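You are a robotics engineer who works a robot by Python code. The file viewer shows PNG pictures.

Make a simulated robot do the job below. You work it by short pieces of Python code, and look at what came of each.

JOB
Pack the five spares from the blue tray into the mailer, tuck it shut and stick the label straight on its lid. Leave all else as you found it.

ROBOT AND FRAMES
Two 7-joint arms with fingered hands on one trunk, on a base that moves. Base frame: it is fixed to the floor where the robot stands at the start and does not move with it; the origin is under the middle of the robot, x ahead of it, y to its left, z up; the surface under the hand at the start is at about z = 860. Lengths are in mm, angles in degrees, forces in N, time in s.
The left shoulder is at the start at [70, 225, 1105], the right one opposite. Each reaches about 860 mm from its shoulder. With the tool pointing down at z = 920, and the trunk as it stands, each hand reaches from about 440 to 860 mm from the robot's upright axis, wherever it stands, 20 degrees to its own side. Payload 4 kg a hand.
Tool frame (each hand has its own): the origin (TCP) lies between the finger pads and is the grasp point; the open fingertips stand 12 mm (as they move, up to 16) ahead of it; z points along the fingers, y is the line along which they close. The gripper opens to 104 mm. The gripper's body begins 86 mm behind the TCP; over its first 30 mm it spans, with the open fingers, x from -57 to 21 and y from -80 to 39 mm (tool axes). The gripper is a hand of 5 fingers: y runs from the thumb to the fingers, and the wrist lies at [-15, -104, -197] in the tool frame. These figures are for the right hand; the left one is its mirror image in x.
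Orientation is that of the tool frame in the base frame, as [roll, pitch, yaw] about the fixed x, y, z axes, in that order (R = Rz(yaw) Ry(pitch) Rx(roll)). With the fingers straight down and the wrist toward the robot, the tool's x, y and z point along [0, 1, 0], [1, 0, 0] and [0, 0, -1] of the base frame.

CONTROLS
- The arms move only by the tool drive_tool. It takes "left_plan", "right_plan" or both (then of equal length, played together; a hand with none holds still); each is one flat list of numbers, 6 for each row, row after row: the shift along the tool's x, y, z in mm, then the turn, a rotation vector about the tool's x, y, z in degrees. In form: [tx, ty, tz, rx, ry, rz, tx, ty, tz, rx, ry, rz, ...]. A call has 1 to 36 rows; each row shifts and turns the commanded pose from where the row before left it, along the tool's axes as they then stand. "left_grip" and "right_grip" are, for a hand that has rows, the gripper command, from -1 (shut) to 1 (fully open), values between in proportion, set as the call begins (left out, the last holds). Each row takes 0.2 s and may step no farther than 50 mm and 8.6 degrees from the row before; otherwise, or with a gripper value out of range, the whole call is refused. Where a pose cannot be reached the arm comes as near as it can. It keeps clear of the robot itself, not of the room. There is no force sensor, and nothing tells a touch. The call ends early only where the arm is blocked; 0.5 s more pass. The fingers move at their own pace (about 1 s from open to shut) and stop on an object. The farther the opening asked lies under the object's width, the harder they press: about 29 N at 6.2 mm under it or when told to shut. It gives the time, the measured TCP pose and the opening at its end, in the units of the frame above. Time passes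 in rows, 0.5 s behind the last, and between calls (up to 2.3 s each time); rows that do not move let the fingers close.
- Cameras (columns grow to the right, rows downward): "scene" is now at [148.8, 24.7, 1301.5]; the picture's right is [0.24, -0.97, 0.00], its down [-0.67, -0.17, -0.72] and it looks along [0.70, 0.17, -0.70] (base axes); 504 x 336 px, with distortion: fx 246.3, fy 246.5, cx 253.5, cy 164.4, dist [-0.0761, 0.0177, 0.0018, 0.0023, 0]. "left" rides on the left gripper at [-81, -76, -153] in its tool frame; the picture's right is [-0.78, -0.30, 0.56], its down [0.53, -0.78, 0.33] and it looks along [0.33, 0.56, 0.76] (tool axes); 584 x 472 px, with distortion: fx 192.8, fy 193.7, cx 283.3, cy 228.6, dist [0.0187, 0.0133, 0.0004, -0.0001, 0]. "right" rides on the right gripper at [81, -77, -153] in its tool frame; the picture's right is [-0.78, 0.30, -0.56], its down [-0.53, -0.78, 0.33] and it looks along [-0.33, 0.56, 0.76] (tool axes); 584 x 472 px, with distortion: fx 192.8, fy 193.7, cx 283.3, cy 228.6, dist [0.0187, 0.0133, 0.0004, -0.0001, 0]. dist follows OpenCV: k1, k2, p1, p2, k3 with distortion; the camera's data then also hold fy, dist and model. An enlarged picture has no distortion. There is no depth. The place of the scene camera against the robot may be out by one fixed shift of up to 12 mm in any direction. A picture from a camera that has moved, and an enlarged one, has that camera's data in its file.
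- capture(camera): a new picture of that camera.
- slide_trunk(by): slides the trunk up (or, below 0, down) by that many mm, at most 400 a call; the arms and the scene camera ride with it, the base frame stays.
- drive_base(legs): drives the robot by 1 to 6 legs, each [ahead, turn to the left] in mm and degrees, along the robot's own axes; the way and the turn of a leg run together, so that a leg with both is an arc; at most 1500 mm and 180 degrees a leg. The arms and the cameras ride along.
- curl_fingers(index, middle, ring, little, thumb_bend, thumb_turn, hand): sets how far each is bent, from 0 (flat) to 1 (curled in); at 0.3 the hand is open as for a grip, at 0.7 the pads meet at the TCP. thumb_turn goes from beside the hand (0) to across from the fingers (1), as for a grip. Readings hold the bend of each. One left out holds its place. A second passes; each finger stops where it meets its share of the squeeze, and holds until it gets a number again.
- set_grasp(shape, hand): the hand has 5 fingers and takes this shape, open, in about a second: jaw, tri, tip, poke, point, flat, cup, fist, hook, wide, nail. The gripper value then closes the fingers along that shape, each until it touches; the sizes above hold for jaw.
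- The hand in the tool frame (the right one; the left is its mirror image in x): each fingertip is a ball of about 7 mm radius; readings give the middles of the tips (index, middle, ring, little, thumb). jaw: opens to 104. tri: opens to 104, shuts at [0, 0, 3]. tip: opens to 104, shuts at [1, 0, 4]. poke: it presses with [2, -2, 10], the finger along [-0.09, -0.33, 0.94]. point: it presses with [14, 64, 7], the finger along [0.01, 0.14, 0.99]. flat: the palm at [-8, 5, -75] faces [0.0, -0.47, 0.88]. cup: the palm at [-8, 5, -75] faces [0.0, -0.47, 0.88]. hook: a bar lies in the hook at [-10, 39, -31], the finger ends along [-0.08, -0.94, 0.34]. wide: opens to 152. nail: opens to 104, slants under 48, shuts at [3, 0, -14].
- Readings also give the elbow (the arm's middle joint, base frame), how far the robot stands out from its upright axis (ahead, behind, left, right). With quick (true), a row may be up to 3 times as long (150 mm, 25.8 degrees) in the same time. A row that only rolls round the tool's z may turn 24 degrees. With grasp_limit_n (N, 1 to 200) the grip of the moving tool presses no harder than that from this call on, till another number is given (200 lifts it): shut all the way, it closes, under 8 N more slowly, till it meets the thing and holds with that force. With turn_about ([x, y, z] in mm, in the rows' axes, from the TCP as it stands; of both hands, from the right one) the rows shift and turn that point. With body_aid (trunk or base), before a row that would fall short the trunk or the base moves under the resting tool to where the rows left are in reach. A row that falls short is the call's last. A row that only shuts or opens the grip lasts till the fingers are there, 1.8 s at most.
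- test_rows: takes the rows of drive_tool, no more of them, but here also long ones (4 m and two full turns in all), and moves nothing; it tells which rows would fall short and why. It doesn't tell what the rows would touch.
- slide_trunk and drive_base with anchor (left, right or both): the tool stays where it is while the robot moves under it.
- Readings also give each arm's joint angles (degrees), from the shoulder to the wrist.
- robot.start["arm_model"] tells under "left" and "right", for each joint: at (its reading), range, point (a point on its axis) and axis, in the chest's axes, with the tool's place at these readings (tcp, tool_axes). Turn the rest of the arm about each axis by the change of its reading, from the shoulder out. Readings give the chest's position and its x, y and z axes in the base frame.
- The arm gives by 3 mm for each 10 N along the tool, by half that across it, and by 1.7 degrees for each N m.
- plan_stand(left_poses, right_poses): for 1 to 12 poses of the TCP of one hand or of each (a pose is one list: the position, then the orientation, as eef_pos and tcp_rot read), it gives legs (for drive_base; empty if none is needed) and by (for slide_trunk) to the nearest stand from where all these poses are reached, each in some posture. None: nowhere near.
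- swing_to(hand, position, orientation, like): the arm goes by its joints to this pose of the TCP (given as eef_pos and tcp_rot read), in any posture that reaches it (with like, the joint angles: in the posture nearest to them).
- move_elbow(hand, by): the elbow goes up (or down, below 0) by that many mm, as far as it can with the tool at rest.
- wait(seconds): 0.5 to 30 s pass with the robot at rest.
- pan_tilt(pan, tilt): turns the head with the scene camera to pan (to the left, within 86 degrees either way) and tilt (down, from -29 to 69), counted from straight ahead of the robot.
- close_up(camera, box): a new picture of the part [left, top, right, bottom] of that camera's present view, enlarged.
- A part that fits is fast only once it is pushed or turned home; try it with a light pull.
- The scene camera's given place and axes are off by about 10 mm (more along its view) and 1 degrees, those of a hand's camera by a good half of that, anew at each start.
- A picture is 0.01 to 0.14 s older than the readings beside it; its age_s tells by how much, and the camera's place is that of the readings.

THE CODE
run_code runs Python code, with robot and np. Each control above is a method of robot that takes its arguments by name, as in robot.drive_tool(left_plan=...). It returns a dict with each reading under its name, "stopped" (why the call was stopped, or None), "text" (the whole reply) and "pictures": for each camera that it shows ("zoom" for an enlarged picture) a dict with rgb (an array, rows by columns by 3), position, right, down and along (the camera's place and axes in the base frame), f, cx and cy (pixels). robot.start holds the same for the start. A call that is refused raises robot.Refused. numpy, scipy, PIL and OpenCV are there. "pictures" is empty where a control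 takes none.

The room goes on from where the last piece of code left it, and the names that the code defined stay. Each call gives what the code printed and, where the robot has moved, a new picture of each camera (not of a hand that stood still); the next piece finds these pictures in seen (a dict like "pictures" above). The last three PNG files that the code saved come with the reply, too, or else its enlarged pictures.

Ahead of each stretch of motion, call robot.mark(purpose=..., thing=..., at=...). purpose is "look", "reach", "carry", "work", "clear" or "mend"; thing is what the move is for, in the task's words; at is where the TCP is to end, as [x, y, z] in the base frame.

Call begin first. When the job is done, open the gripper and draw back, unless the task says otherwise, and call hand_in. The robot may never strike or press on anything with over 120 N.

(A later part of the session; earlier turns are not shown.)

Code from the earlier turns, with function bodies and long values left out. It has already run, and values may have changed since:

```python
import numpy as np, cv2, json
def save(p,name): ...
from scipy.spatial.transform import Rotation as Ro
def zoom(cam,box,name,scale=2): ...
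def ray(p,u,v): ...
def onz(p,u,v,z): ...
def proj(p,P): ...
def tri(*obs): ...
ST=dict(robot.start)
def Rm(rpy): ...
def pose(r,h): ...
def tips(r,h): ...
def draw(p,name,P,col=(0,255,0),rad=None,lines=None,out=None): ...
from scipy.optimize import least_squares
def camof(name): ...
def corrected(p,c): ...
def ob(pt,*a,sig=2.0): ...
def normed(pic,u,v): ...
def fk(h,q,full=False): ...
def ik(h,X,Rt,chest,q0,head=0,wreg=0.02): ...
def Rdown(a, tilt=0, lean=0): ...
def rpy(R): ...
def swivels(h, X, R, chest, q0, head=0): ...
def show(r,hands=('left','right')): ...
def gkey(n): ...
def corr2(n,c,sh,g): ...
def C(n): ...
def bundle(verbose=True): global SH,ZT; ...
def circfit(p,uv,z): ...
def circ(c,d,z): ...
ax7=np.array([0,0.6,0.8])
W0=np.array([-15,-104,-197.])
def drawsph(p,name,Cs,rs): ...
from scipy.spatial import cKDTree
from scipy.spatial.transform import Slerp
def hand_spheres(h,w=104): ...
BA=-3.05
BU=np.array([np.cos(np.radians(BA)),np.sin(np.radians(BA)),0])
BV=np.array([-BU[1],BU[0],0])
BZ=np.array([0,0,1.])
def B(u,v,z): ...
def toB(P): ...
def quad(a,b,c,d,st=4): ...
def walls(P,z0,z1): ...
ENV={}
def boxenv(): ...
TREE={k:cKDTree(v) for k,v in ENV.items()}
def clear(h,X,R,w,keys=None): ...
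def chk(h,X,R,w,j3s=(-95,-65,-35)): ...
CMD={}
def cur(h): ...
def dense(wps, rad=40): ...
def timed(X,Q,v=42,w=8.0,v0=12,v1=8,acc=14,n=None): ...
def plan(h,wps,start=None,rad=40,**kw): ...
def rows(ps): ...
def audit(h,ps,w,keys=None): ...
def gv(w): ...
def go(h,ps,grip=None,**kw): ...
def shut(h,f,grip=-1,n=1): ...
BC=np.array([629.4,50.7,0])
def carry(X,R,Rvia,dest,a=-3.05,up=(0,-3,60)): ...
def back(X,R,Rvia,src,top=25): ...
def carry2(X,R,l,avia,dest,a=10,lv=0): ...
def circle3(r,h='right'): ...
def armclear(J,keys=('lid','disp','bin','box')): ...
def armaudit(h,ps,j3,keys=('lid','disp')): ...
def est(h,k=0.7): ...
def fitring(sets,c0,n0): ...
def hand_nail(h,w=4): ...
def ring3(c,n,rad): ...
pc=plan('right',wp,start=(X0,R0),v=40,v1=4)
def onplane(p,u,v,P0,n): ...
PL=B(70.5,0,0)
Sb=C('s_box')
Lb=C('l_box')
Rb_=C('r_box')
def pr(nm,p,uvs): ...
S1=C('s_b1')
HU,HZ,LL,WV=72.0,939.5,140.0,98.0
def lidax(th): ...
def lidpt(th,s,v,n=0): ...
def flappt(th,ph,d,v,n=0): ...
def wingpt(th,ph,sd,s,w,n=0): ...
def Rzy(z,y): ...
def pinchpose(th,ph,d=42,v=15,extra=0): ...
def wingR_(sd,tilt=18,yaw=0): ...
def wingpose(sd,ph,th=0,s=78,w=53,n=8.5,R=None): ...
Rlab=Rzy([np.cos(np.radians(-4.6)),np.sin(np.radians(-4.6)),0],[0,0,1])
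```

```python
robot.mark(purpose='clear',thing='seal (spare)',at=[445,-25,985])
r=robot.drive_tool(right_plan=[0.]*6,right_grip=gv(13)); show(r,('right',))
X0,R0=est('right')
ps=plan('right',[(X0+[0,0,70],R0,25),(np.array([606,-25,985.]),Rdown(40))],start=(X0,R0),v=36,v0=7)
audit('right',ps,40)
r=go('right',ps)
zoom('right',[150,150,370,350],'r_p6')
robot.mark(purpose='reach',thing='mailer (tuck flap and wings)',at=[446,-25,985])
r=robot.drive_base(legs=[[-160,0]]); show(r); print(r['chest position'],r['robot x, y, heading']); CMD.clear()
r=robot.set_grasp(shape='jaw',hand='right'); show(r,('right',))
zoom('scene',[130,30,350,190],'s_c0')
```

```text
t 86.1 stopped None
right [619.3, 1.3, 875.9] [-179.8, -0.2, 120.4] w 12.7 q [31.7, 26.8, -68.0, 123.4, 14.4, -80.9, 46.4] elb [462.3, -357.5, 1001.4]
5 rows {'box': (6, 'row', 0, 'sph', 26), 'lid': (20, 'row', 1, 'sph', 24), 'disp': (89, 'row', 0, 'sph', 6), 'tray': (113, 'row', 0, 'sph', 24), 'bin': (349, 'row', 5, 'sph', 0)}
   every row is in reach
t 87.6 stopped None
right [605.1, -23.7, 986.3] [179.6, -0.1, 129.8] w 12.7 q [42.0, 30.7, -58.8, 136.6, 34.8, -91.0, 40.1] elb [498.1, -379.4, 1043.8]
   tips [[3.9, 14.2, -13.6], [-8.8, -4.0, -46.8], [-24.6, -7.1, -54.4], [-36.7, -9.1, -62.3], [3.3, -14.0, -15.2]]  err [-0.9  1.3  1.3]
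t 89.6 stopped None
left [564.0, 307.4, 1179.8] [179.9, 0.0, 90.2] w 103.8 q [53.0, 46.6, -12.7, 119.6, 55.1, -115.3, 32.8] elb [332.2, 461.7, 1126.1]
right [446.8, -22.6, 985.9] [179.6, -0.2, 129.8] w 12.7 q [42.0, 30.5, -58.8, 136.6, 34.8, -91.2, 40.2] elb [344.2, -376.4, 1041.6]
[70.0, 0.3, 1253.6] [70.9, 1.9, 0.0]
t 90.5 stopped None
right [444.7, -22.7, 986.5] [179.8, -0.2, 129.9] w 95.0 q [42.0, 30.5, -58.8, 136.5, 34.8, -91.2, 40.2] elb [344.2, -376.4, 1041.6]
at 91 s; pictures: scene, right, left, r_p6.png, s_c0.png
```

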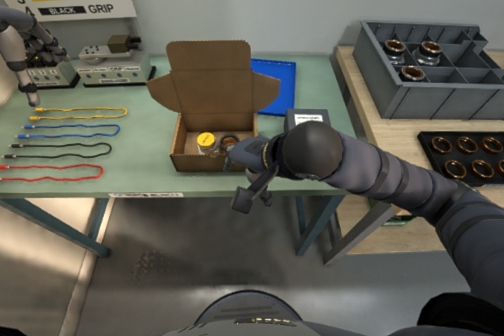

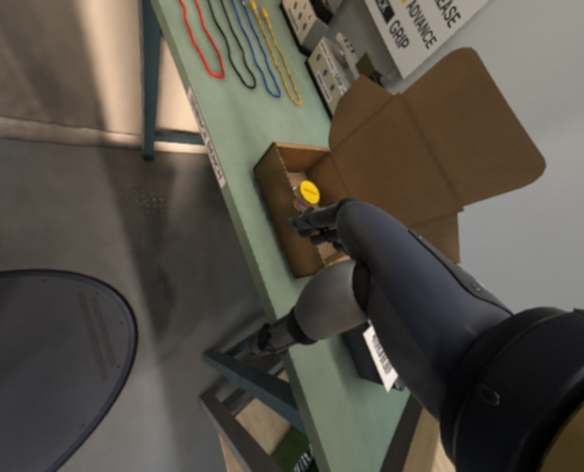

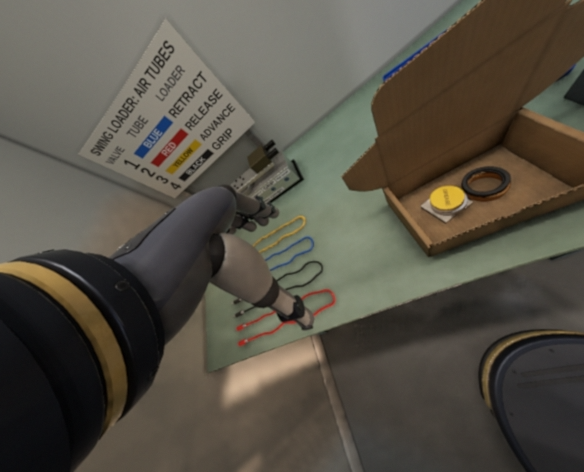

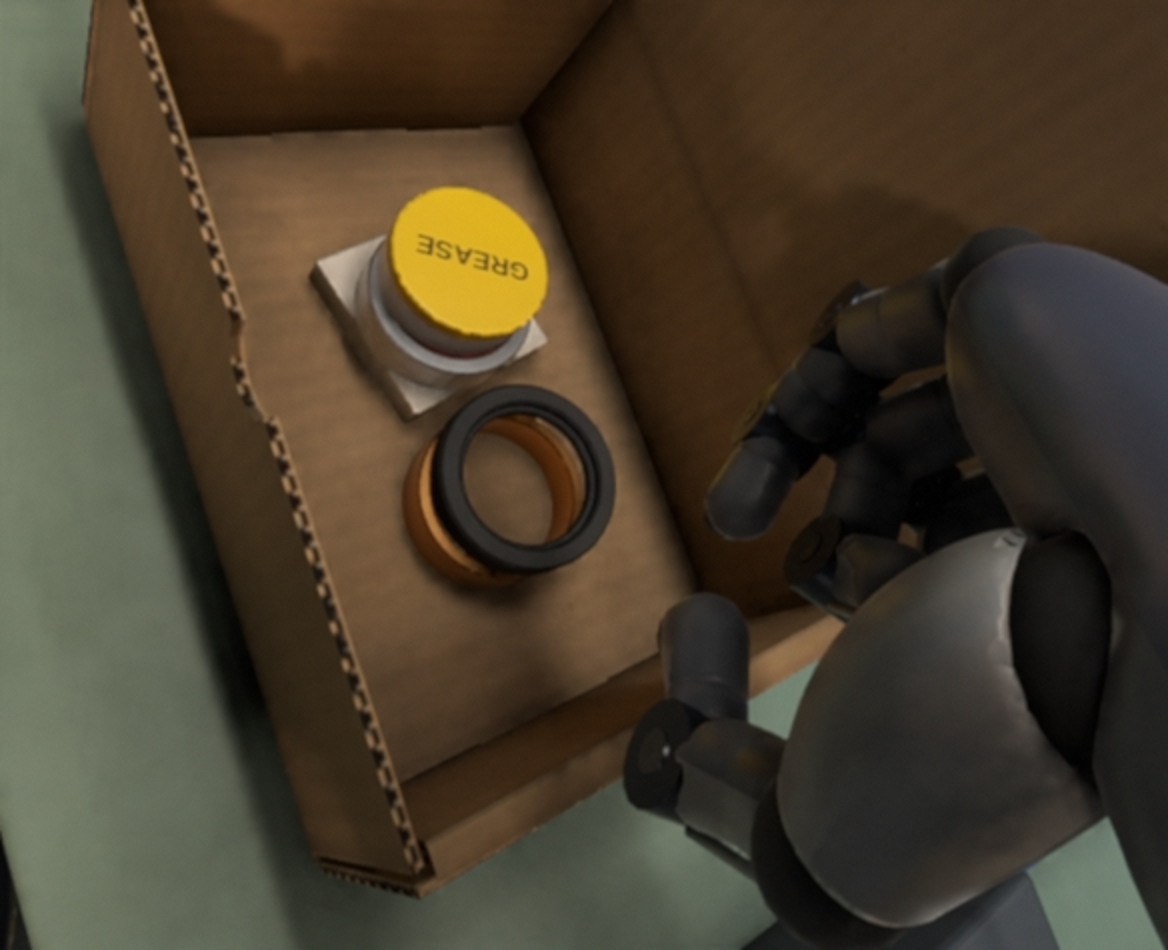

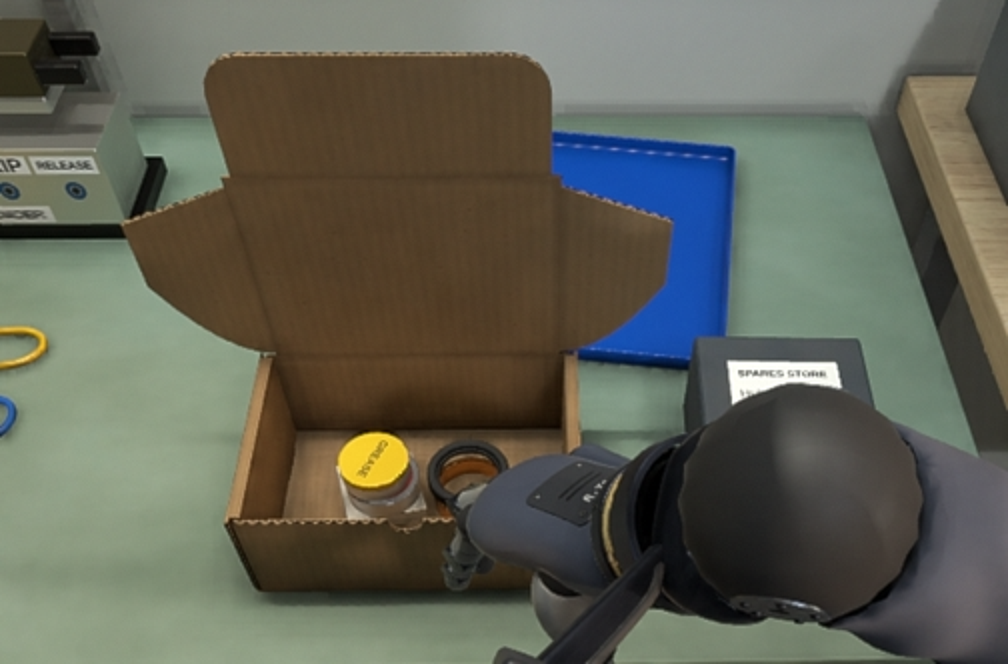

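```python
WING=[(3,0),(8,17),(20,36),(40,54),(61,68),(108,68),(132,0)]
FLAP=[(0,92),(55,91),(66,86),(71,74),(71,-74),(66,-86),(55,-91),(0,-92)]
def model(th=0,ph=0,pl=0,pr_=0):
    L_=[np.array([B(u,v,939) for u,v in [(72,109),(-72,109),(-72,-109),(72,-109),(72,109)]]),np.array([B(-72,109,939),B(-72,109,861),B(-72,-109,861),B(-72,-109,939)]),
        np.array([B(-70,101,939),B(70,101,939)]),np.array([B(-70,-101,939),B(70,-101,939)]),
        np.array([lidpt(th,s,v) for s,v in [(0,98),(LL,98),(LL,-98),(0,-98)]]),np.array([flappt(th,ph,d,v) for d,v in FLAP]),
        np.array([wingpt(th,pl,1,s,w) for s,w in WING]),np.array([wingpt(th,pr_,-1,s,w) for s,w in WING])]
    return L_
def lidenv(th=0,ph=0,pl=0,pr_=0):
    ENV['lid']=quad(lidpt(th,0,98),lidpt(th,0,-98),lidpt(th,LL,-98),lidpt(th,LL,98))
    ENV['flap']=quad(flappt(th,ph,0,92),flappt(th,ph,0,-92),flappt(th,ph,71,-88),flappt(th,ph,71,88))
    for k,sd,p in (('wl',1,pl),('wr',-1,pr_)):
        ENV[k]=np.vstack([quad(wingpt(th,p,sd,a[0],0),wingpt(th,p,sd,*a),wingpt(th,p,sd,*b),wingpt(th,p,sd,b[0],0),3) for a,b in zip(WING[:-1],WING[1:])])
    boxenv()
    for k in ENV: TREE[k]=cKDTree(ENV[k])
def hand_spheres(h,w=104):  # jaw shape
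    g=w/2+7
    S=[(W0,38),(W0+ax7*35,32),(W0+ax7*62,31),((84,-83,-161),23),((45,-88,-170),16),
       ((-2,-35,-115),22),((-32,-35,-115),22),((2,-8,-100),20),((-35,-8,-100),20),((6,18,-85),16),((-16,18,-85),16),((-40,16,-88),16),
       ((0,-42,-85),18),((0,-43-0.2*(g-33),-62),15),((0,-g*0.65-17,-40),11),((0,-g*0.85-7,-18),10),((0,-g,2.5),7.5)]
    for x,dz in ((6,0),(-11,0),(-28,-3),(-43,-18)): S+=[((x,g,3.5+dz),7.2),((x,g*0.8+12,-16+dz),8),((x,g*0.45+26,-42+dz*0.6),10)]
    c=np.array([s[0] for s in S],float); r=np.array([s[1] for s in S],float)
    if h=='left': c[:,0]*=-1
    return c,r
lidenv()
draw(C('s_c0'),'o1',None,lines=model())
p=zoom('left',[330,0,584,270],'l_c0');draw(C('l_c0'),'o2',None,lines=model())
def both(wl,wr,kl={},kr={},sl=None,sr=None):
    a=plan('left',wl,start=sl or est('left'),**kl);b=plan('right',wr,start=sr or est('right'),**kr);n=max(len(a),len(b))-1
    return plan('left',wl,start=sl or est('left'),n=n,**kl),plan('right',wr,start=sr or est('right'),n=n,**kr)
def hh(pl,prr,wl,wr):
    cl,rl=hand_spheres('left',wl);cr,rr=hand_spheres('right',wr);m=[]
    for (X,R),(Y,Q) in zip(pl,prr):
        a=X+cl@R.T;b=Y+cr@Q.T;m.append(round(float((np.linalg.norm(a[:,None]-b[None],axis=2)-rl[:,None]-rr[None]).min())))
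    return m
Xf,Rf=pinchpose(0,0,42,18)
Xw,Rw=wingpose(-1,0,n=16)
pl,prr=both([(Xf+[-5,40,75],Rf,50),(Xf+[0,0,50],Rf,20),(Xf,Rf)],[(B(-90,-170,1030),Ro.from_matrix([Rdown(40),Rw]).mean().as_matrix(),60),(Xw-BV*48+BU*8+BZ*8,Rw,30),(Xw,Rw)],dict(v1=6),dict(v1=6))
audit('left',pl,45);audit('right',prr,104);print(hh(pl,prr,45,104))
```

```text
13 rows {'box': (178, 'row', 13, 'sph', 20), 'lid': (44, 'row', 13, 'sph', 17), 'disp': (271, 'row', 13, 'sph', 17), 'tray': (251, 'row', 13, 'sph', 17), 'bin': (469, 'row', 13, 'sph', 3), 'flap': (22, 'row', 11, 'sph', 16), 'wl': (73, 'row', 13, 'sph', 23), 'wr': (117, 'row', 13, 'sph', 17)}
   every row is in reach
13 rows {'box': (54, 'row', 2, 'sph', 23), 'lid': (48, 'row', 13, 'sph', 17), 'disp': (36, 'row', 13, 'sph', 26), 'tray': (106, 'row', 12, 'sph', 26), 'bin': (140, 'row', 11, 'sph', 0), 'flap': (79, 'row', 13, 'sph', 17), 'wl': (239, 'row', 3, 'sph', 17), 'wr': (9, 'row', 13, 'sph', 18)}
   every row is in reach
[294, 292, 289, 287, 285, 285, 285, 283, 272, 257, 235, 219, 193, 179]
at 91 s; pictures: scene, right, o1.png, l_c0.png, o2.png
```

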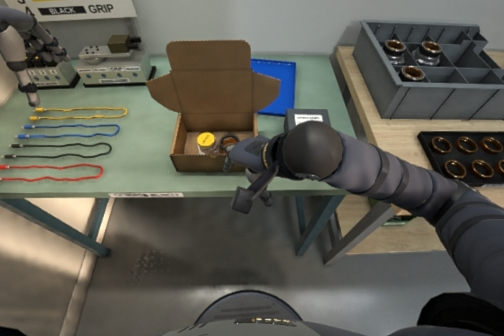

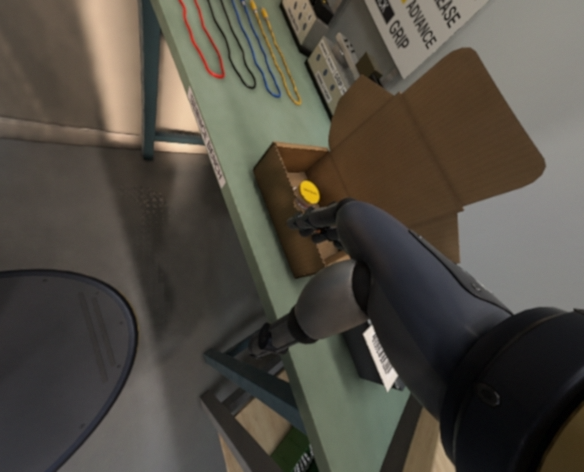

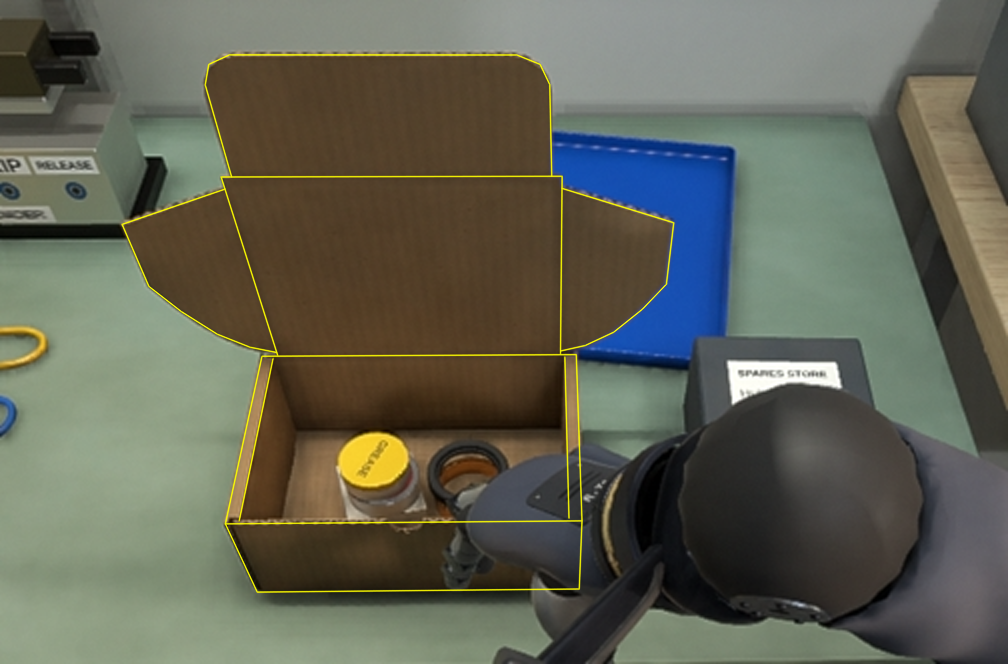

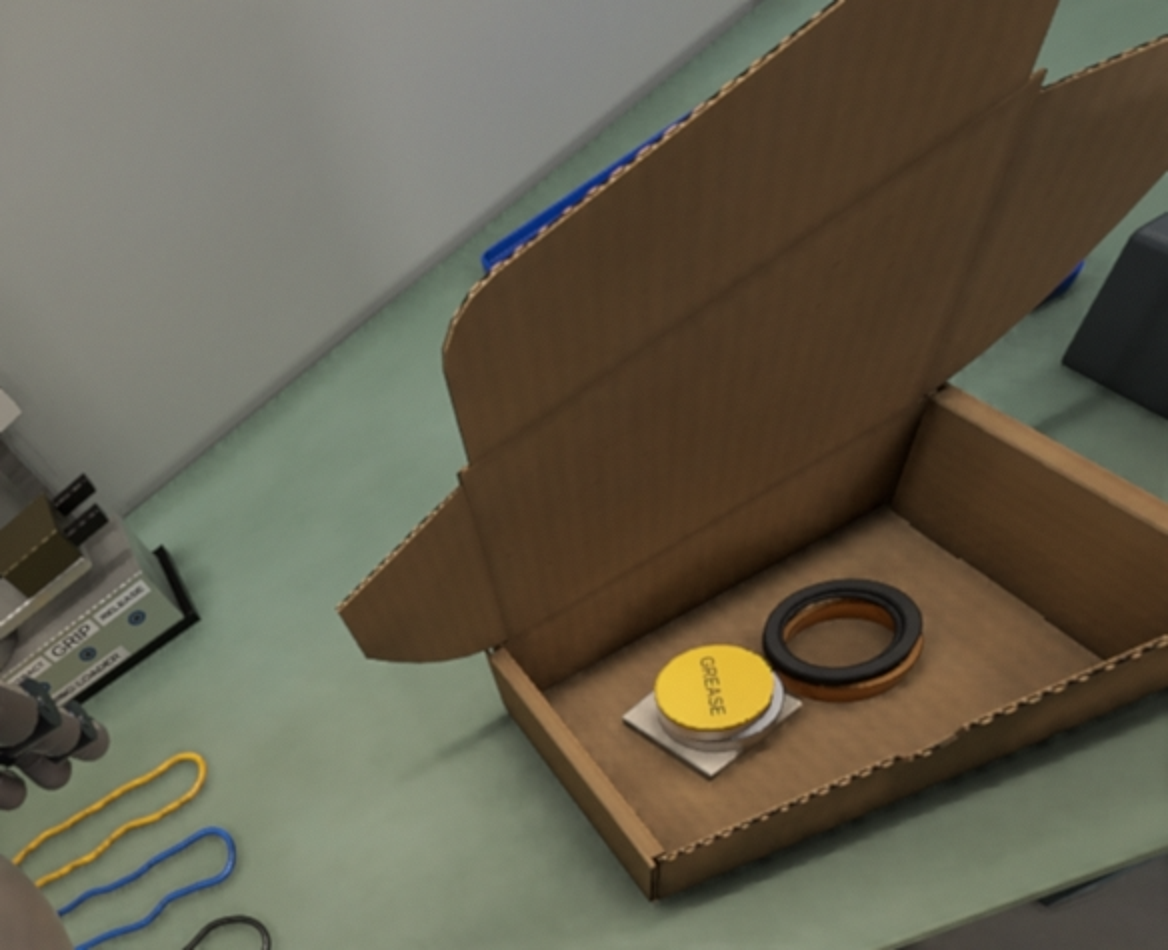

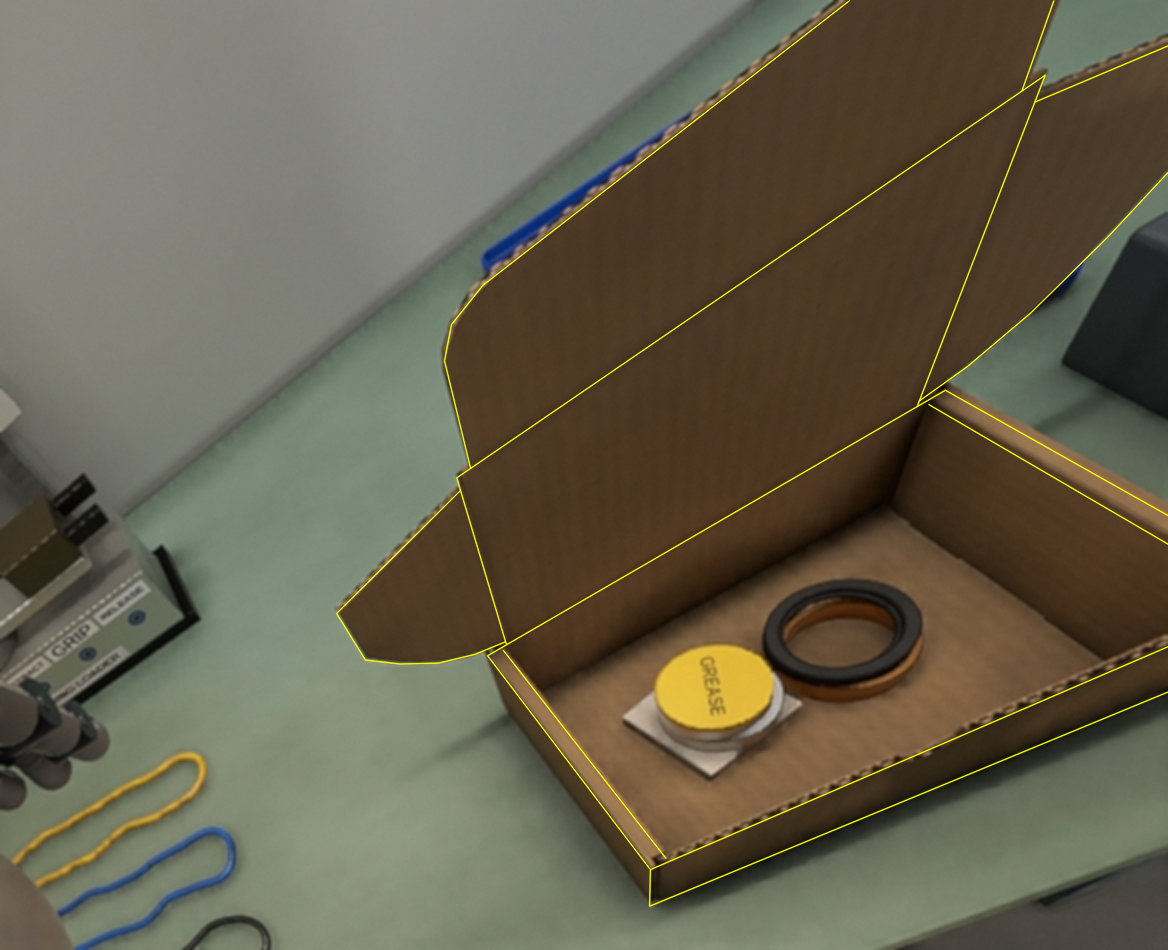

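```python
def go2(pl,prr,gl=None,gr=None,**kw):
    a=dict(left_plan=rows(pl),right_plan=rows(prr))
    if gl is not None:a['left_grip']=gl
    if gr is not None:a['right_grip']=gr
    r=robot.drive_tool(**a,**kw);CMD['left']=pl[-1];CMD['right']=prr[-1];show(r)
    print('   err L',np.array(r['left_eef_pos'])-pl[-1][0],'R',np.array(r['right_eef_pos'])-prr[-1][0]);return r
robot.mark(purpose='reach',thing='mailer (tuck flap, right wing)',at=[float(x) for x in Xf])
r=go2(pl,prr,gv(40),1)
print(toB(tips(r,'left')),toB(tips(r,'right')))
p=zoom('scene',[130,10,350,190],'s_c1');draw(C('s_c1'),'s_c1',None,lines=model())
```

```text
t 94.0 stopped None
left [701.7, 64.0, 1126.0] [-179.8, -0.1, 87.1] w 40.4 q [76.4, 19.5, -57.8, 88.4, 43.9, -94.5, 49.9] elb [445.0, 322.9, 1190.9]
right [652.0, -107.1, 1016.3] [178.7, -72.2, 88.0] w 102.4 q [21.3, 36.5, -24.6, 99.1, 82.8, -34.5, 37.7] elb [254.5, -414.4, 1009.1]
   err L [-0.6 -0.8  1. ] R [ 1.1 -0.9  3.2]
[[  98.9   11.7 1122.2]
 [  98.2   27.9 1122.5]
 [  99.8   43.7 1125.9]
 [ 101.    60.3 1137.3]
 [  43.2   17.3 1123.5]] [[  88.6 -151.5 1021.4]
 [  90.4 -156.2 1004.7]
 [  90.6 -163.9  990.2]
 [  87.4 -187.9  981.2]
 [ -28.6 -154.3 1015.4]]
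at 94 s; pictures: scene, right, left, s_c1.png
```

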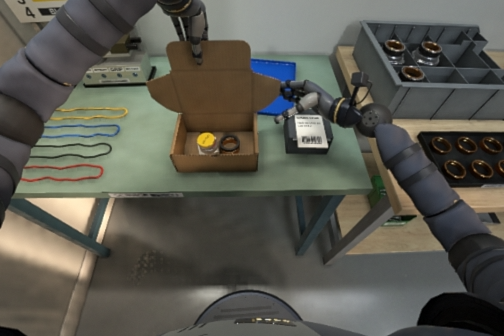

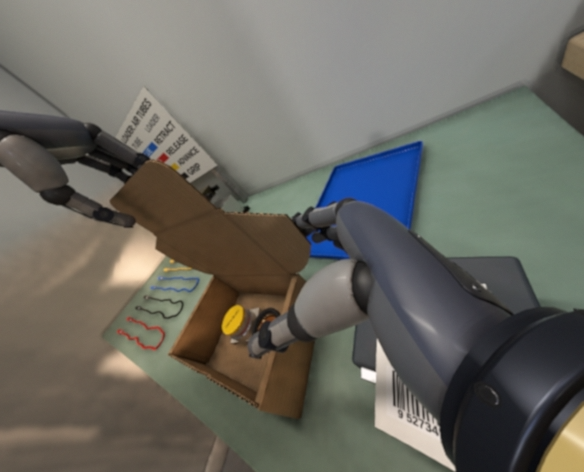

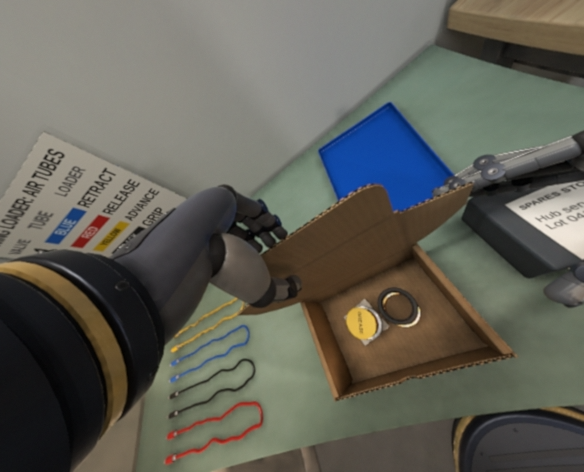

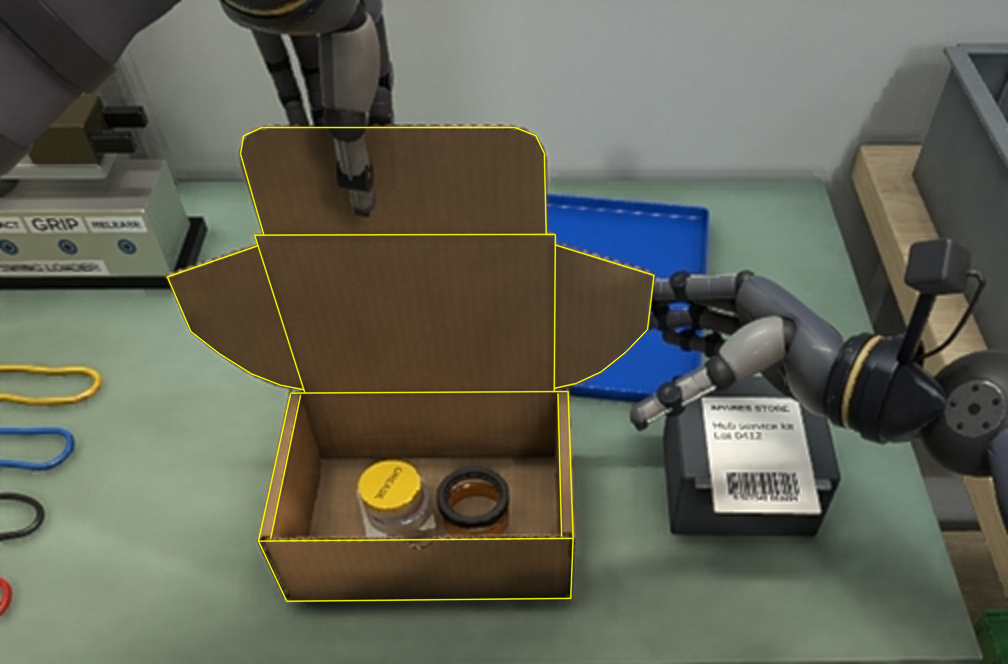

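```python
robot.mark(purpose='work',thing='mailer (fold the right wing in)',at=[float(x) for x in wingpose(-1,115,w=50)[0]])
r=shut('left',20,n=3); print(toB(tips(r,'left')))
def arc(h,poses,start=None,**kw):
    st=start or est(h); X=np.array([st[0]]+[p[0] for p in poses]); Q=np.array([st[1]]+[p[1] for p in poses])
    t=np.arange(len(X)); tt=np.linspace(0,t[-1],len(X)*10); Xi=np.array([np.interp(tt,t,X[:,j]) for j in range(3)]).T
    return [st]+timed(Xi,Slerp(t,Ro.from_matrix(Q))(tt).as_matrix(),**kw)
ps=arc('right',[wingpose(-1,p,w=50) for p in np.arange(0,116,5)],v=14,v0=8,v1=6)
lidenv(0,0,0,115);audit('right',ps,104,['box','disp','lid','flap'])
r=go('right',ps)
p=zoom('scene',[130,10,350,190],'s_c2');draw(C('s_c2'),'s_c2',None,lines=model(0,0,0,115))
p=zoom('left',[250,130,560,410],'l_c2');draw(C('l_c2'),'l_c2',None,lines=model(0,0,0,115))
```

```text
t 96.5 stopped None
left [702.0, 64.3, 1125.5] [-179.8, -0.1, 86.9] w 0.0 q [76.4, 19.6, -57.7, 88.4, 44.1, -94.5, 49.7] elb [445.0, 322.9, 1190.9]
   tips [[-8.7, 1.8, 3.5], [11.9, 3.2, 2.6], [28.4, 1.7, 0.6], [42.8, 1.9, -12.9], [-0.3, -10.8, 2.8]]
[[  73.6    8.7 1122. ]
 [  75.    29.3 1122.9]
 [  73.5   45.8 1124.9]
 [  73.8   60.2 1138.5]
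 [  61.    17.2 1122.7]]
9 rows {'box': (31, 'row', 9, 'sph', 26), 'disp': (37, 'row', 1, 'sph', 26), 'lid': (40, 'row', 9, 'sph', 18), 'flap': (66, 'row', 9, 'sph', 18)}
   every row is in reach
t 98.8 stopped None
right [588.8, -36.4, 1010.6] [180.0, -72.1, 86.5] w 102.0 q [13.0, 30.9, -26.2, 112.8, 57.3, -34.4, 57.3] elb [221.8, -388.0, 978.4]
   tips [[5.8, 57.2, 3.2], [-11.3, 59.4, 4.0], [-27.5, 59.5, 1.1], [-43.4, 56.3, -19.0], [0.1, -59.6, 1.9]]  err [-0.8  0.1 -2.5]
at 99 s; pictures: scene, right, left, s_c2.png, l_c2.png
```

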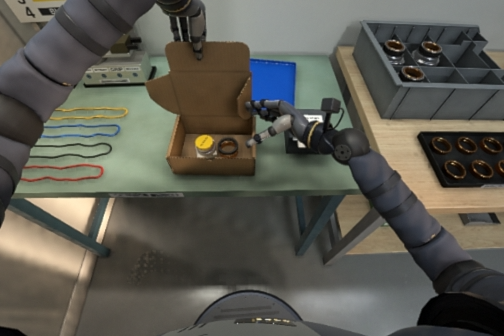

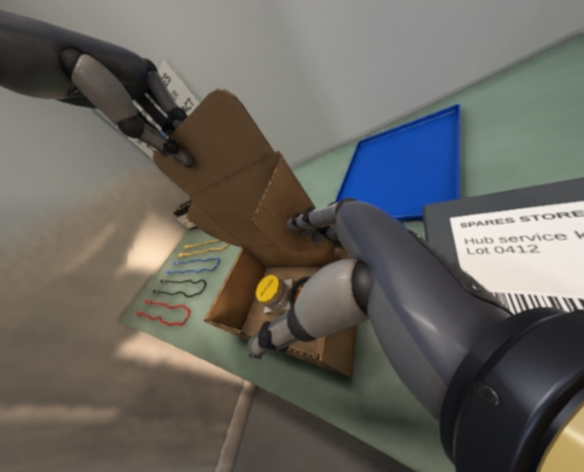

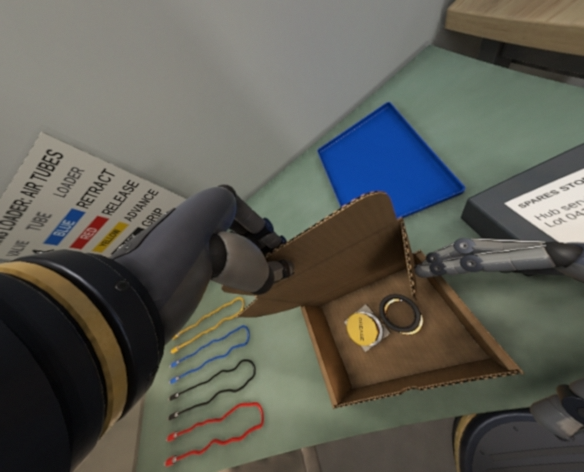

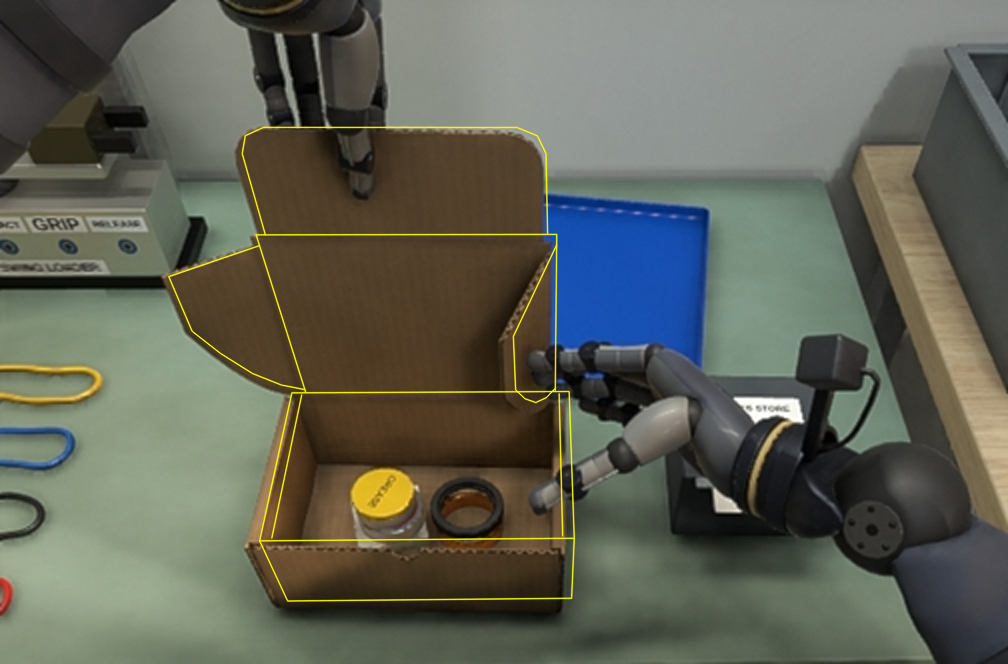

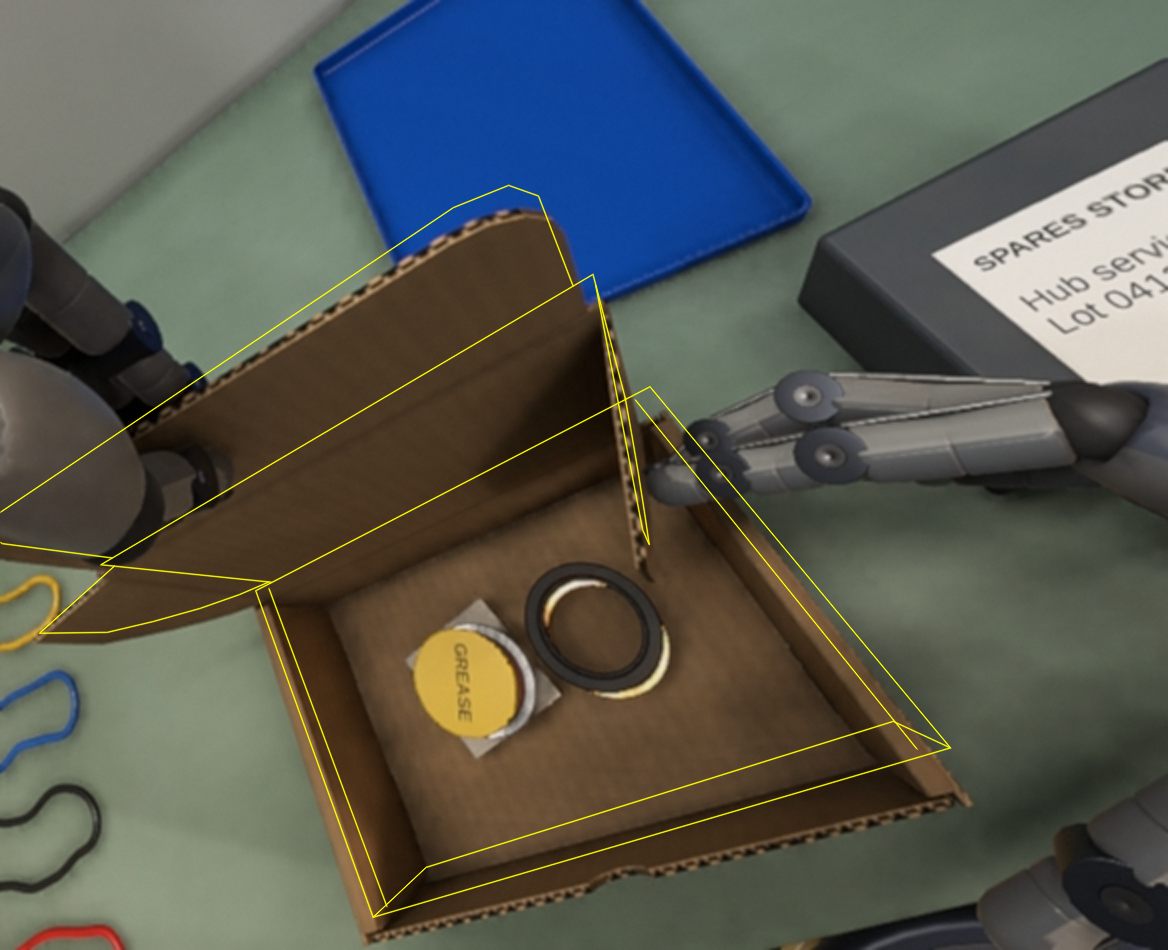

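```python
ANG=dict(th=0.,ph=0.,pl=0.,pr=115.)
def setbox(x,y,a):
    global BC,BA,BU,BV
    BC=np.array([x,y,0.]);BA=a;BU=np.array([np.cos(np.radians(a)),np.sin(np.radians(a)),0]);BV=np.array([-BU[1],BU[0],0])
def feat(n,A):
    th,ph,pl,pr_=A['th'],A['ph'],A['pl'],A['pr']
    sd=1 if n[-1]=='L' else -1; k=n[:-1]
    if k=='Ft': return B(-72,sd*109,939)
    if k=='Fb': return B(-72,sd*109,861)
    if k=='Bt': return B(72,sd*109,939)
    if k=='lid': return lidpt(th,LL,sd*98)
    if k=='tip': return wingpt(th,pl if sd>0 else pr_,sd,108,68)
    if k=='low': return wingpt(th,pl if sd>0 else pr_,sd,61,68)
    if k=='flap': return flappt(th,ph,66,sd*86)
    if k=='notch': return B(-72,sd*11,938.5)
def fitbox(obs,free=('th','ph','pl','pr')):
    x0=np.r_[BC[0],BC[1],BA,[ANG[k] for k in free]]; Q={o[0]:C(o[0]) for o in obs}
    def f(x):
        setbox(*x[:3]);A=dict(ANG);A.update(zip(free,x[3:]));r=[]
        for pic,n,u,v in obs:
            X=feat(n,A);q=Q[pic]; r+=list((proj(q,X)[0]-[u,v])*((X-q['position'])@q['along'])/(q['f']*q.get('scale',1)))
        return np.r_[r,(x[3:]-x0[3:])*0.01]
    s=least_squares(f,x0,loss='soft_l1',f_scale=1.5);setbox(*s.x[:3]);ANG.update(zip(free,s.x[3:]))
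    print('box',np.round(s.x[:3],1),{k:round(float(v),1) for k,v in ANG.items()},'res mm',np.round(np.linalg.norm(s.fun[:2*len(obs)].reshape(-1,2),axis=1),1))
    lidenv(ANG['th'],ANG['ph'],ANG['pl'],ANG['pr'])
def mdl(): return model(ANG['th'],ANG['ph'],ANG['pl'],ANG['pr'])
fitbox([('s_c2','FtL',246,546),('s_c2','FbL',275,607),('s_c2','FbR',562,612),('s_c2','lidL',251,237),('s_c2','tipL',163,276),('s_c2','tipR',501,341),('s_c2','flapL',240,136),('s_c2','flapR',532,139),
        ('l_c2','FtL',365,941),('l_c2','FtR',971,802),('l_c2','lidR',598,303),('l_c2','tipR',643,574),('l_c2','tipL',40,640),('l_c2','flapR',522,212)])
ps=arc('right',[wingpose(-1,p,th=ANG['th'],w=50) for p in np.arange(110,69,-5)],v=12,v0=8,v1=6)
r=go('right',ps)
p=zoom('scene',[130,10,350,190],'s_c3');draw(C('s_c3'),'s_c3',None,lines=mdl())
p=zoom('left',[250,130,560,410],'l_c3');draw(C('l_c3'),'l_c3',None,lines=mdl())
```

```text
box [619.5  56.4  -4.9] {'th': -1.7, 'ph': -0.3, 'pl': 0.4, 'pr': 116.5} res mm [1.5 1.  0.8 0.1 1.4 1.5 0.2 1.5 0.4 2.7 1.7 2.4 1.9 1.7]
t 100.3 stopped None
right [581.7, -66.7, 1014.7] [-179.8, -72.2, 85.1] w 100.9 q [10.1, 35.7, -23.3, 115.4, 61.1, -33.0, 56.8] elb [207.2, -411.5, 989.6]
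   tips [[6.1, 50.0, 5.4], [-11.3, 59.4, 4.0], [-27.5, 59.5, 1.1], [-43.4, 56.3, -19.0], [0.1, -59.6, 1.9]]  err [1.  1.7 0.3]
at 100 s; pictures: scene, right, s_c3.png, l_c3.png
```

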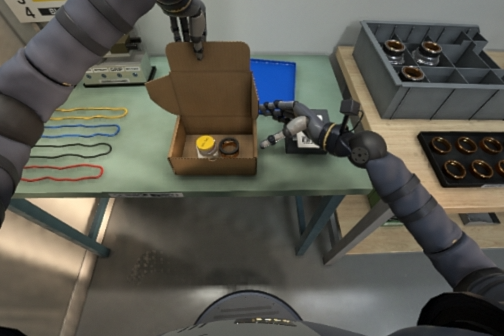

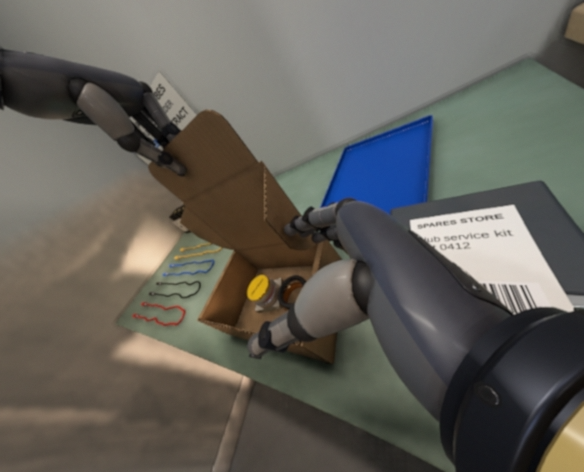

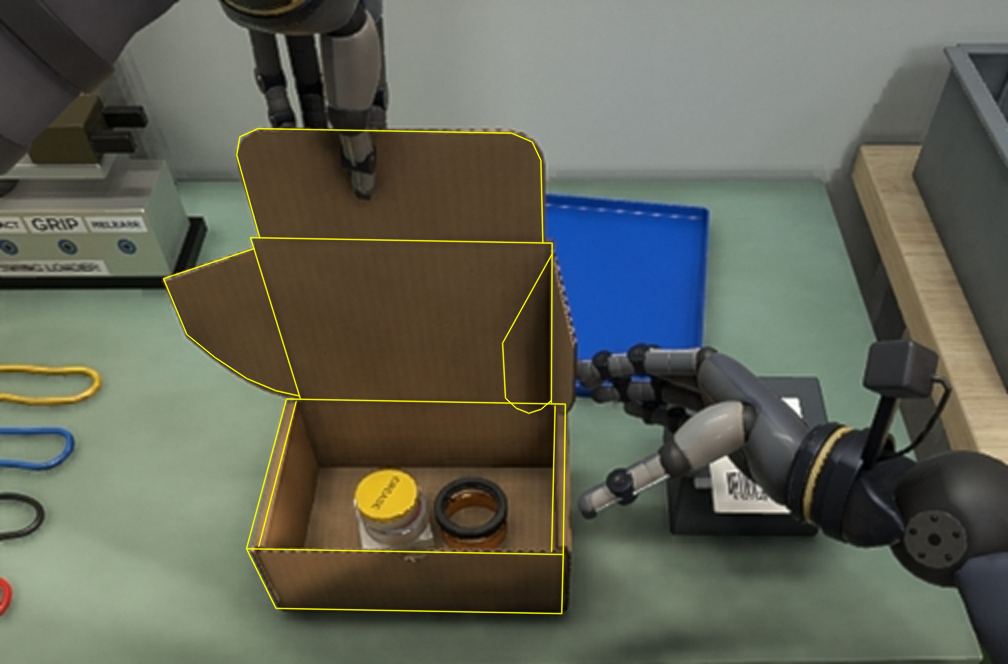

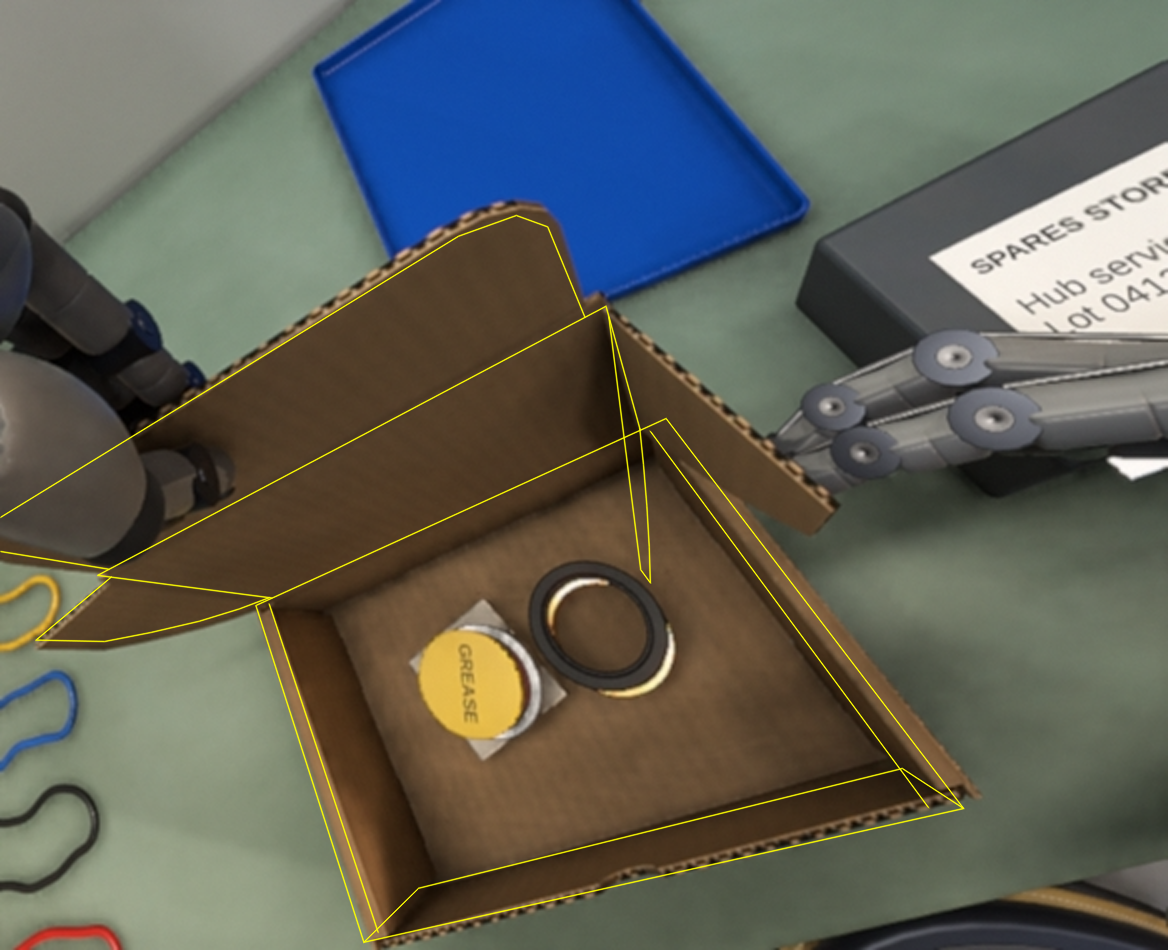

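```python
ANG['pr']=70
fitbox([('s_c3','FtL',249,547),('s_c3','FbL',278,609),('s_c3','FbR',567,611),('s_c3','lidL',252,237),('s_c3','tipL',164,279),('s_c3','flapL',241,136),('s_c3','flapR',534,138),('s_c3','tipR',574,340),
        ('l_c3','FtL',375,946),('l_c3','FtR',979,796),('l_c3','lidR',597,294),('l_c3','tipR',836,510),('l_c3','tipL',40,645),('l_c3','flapR',520,204)])
th=ANG['th']
Xf,Rf=pinchpose(th,0,42,10); Xf=Xf+Rf[:,1]*3
Xw,Rw=wingpose(1,0,th=th,n=18,w=51)
XL,RL=est('left');XR,RR=est('right')
def mid(R1,R2,t=0.5): return R1@Ro.from_rotvec(t*Ro.from_matrix(R1.T@R2).as_rotvec()).as_matrix()
wl=[(XL+[0,0,55],RL,25),(B(45,200,1160),mid(RL,Rw,0.45),60),(Xw+BV*55+BU*6+BZ*30,Rw,35),(Xw,Rw)]
wr=[(XR-BV*55+BU*5+BZ*10,RR,30),(B(25,-160,1150),mid(RR,Rf,0.5),60),(Xf+[-3,-35,75],Rf,45),(Xf+[0,0,48],Rf,20),(Xf,Rf)]
pl,prr=both(wl,wr,dict(v1=6,v0=10),dict(v1=6,v0=10))
lidenv(th,0,0,45)
audit('left',pl,104);audit('right',prr,104);print(hh(pl,prr,104,104))
print([clear('right',X,R,104,['wr','flap']) for X,R in prr])
```

```text
box [619.2  53.8  -4. ] {'th': -2.7, 'ph': 1.8, 'pl': 1.7, 'pr': 78.3} res mm [2.8 1.7 0.7 0.4 1.  0.5 0.8 2.9 0.9 2.2 1.4 1.8 0.8 1. ]
14 rows {'box': (67, 'row', 14, 'sph', 23), 'lid': (47, 'row', 14, 'sph', 17), 'disp': (272, 'row', 0, 'sph', 17), 'tray': (232, 'row', 14, 'sph', 23), 'bin': (468, 'row', 0, 'sph', 3), 'flap': (40, 'row', 4, 'sph', 17), 'wl': (11, 'row', 14, 'sph', 18), 'wr': (127, 'row', 0, 'sph', 17)}
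   every row is in reach
14 rows {'box': (47, 'row', 0, 'sph', 23), 'lid': (43, 'row', 0, 'sph', 17), 'disp': (45, 'row', 0, 'sph', 28), 'tray': (154, 'row', 1, 'sph', 26), 'bin': (215, 'row', 3, 'sph', 11), 'flap': (25, 'row', 8, 'sph', 17), 'wl': (107, 'row', 14, 'sph', 17), 'wr': (-7, 'row', 0, 'sph', 21)}
   right hand would fall short: row 12, 13, 14 (row 12: the arm would meet the other arm; short by 34.0 mm and 1.0 degrees; the last pose is in reach with the trunk moved by -100.0 mm; with body_aid the robot looks for a place from which the rows are in reach)
[154, 175, 211, 237, 259, 280, 297, 298, 287, 269, 253, 233, 197, 171, 159]
[{'wr': (-7, 21), 'flap': (75, 17)}, {'wr': (-6, 20), 'flap': (79, 17)}, {'wr': (11, 17), 'flap': (89, 17)}, {'wr': (23, 17), 'flap': (78, 17)}, {'wr': (37, 20), 'flap': (68, 17)}, {'wr': (55, 20), 'flap': (62, 17)}, {'wr': (70, 20), 'flap': (51, 17)}, {'wr': (79, 20), 'flap': (36, 17)}, {'wr': (86, 20), 'flap': (25, 17)}, {'wr': (97, 23), 'flap': (33, 20)}, {'wr': (116, 23), 'flap': (49, 20)}, {'wr': (135, 23), 'flap': (61, 20)}, {'wr': (128, 23), 'flap': (51, 16)}, {'wr': (113, 23), 'flap': (45, 15)}, {'wr': (105, 26), 'flap': (43, 13)}]
at 100 s; pictures: scene
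```

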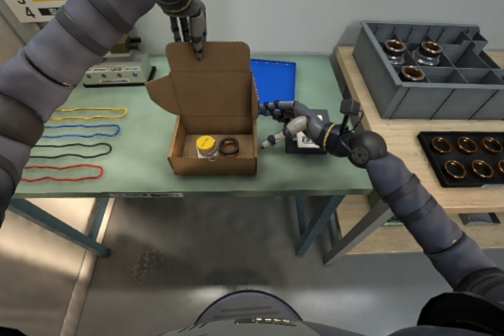

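```python
def test2(pl,prr): 
    t=robot.test_rows(left_plan=rows(pl),right_plan=rows(prr))['text'].split('\n')[0]; print(t[:500]); return 'every row' in t
lidenv(th,0,0,15);print([clear('right',X,R,104,['wr'])['wr'][0] for X,R in prr])
if test2(pl,prr):
    robot.mark(purpose='reach',thing='mailer (left wing, tuck flap)',at=[float(x) for x in Xw])
    r=robot.drive_tool(left_plan=[0.]*6,left_grip=gv(30)); show(r,('left',))
    r=go2(pl,prr,1,gv(85))
    print(toB(tips(r,'left')),toB(tips(r,'right')))
    p=zoom('scene',[130,10,350,190],'s_c4');draw(C('s_c4'),'s_c4',None,lines=mdl())
    p=zoom('right',[30,130,340,410],'r_c4');draw(C('r_c4'),'r_c4',None,lines=mdl())
```

```text
[22, 19, 16, 10, 18, 38, 61, 77, 86, 97, 116, 135, 128, 113, 105]
every row is in reach
t 101.8 stopped None
left [701.8, 62.5, 1124.5] [-179.7, 0.0, 87.0] w 30.0 q [76.4, 19.5, -57.7, 88.3, 44.0, -94.6, 49.9] elb [447.3, 321.5, 1187.8]
t 105.3 stopped None
left [664.3, 206.1, 1011.4] [179.5, 71.7, 85.7] w 103.5 q [23.8, 36.0, -11.5, 82.4, 102.7, -56.2, 12.5] elb [266.1, 416.7, 1014.3]
right [704.5, 59.0, 1124.2] [-177.5, 0.2, 86.1] w 87.7 q [86.4, 1.5, -70.4, 69.8, 47.3, -93.3, 64.3] elb [468.8, -214.2, 1240.8]
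   err L [-1.1  1.6 -0.8] R [ 1.   1.1 -0.4]
[[  92.2  150.2 1016.7]
 [  93.6  155.5  999.7]
 [  94.4  164.   985.2]
 [  91.2  186.5  976.8]
 [ -25.2  153.1 1010.6]] [[ 134.6   17.9 1117.9]
 [ 133.9    1.1 1118. ]
 [ 134.8  -15.5 1121.1]
 [ 134.5  -30.6 1136.8]
 [  33.3   10.9 1123.7]]
at 105 s; pictures: scene, right, left, s_c4.png, r_c4.png
```

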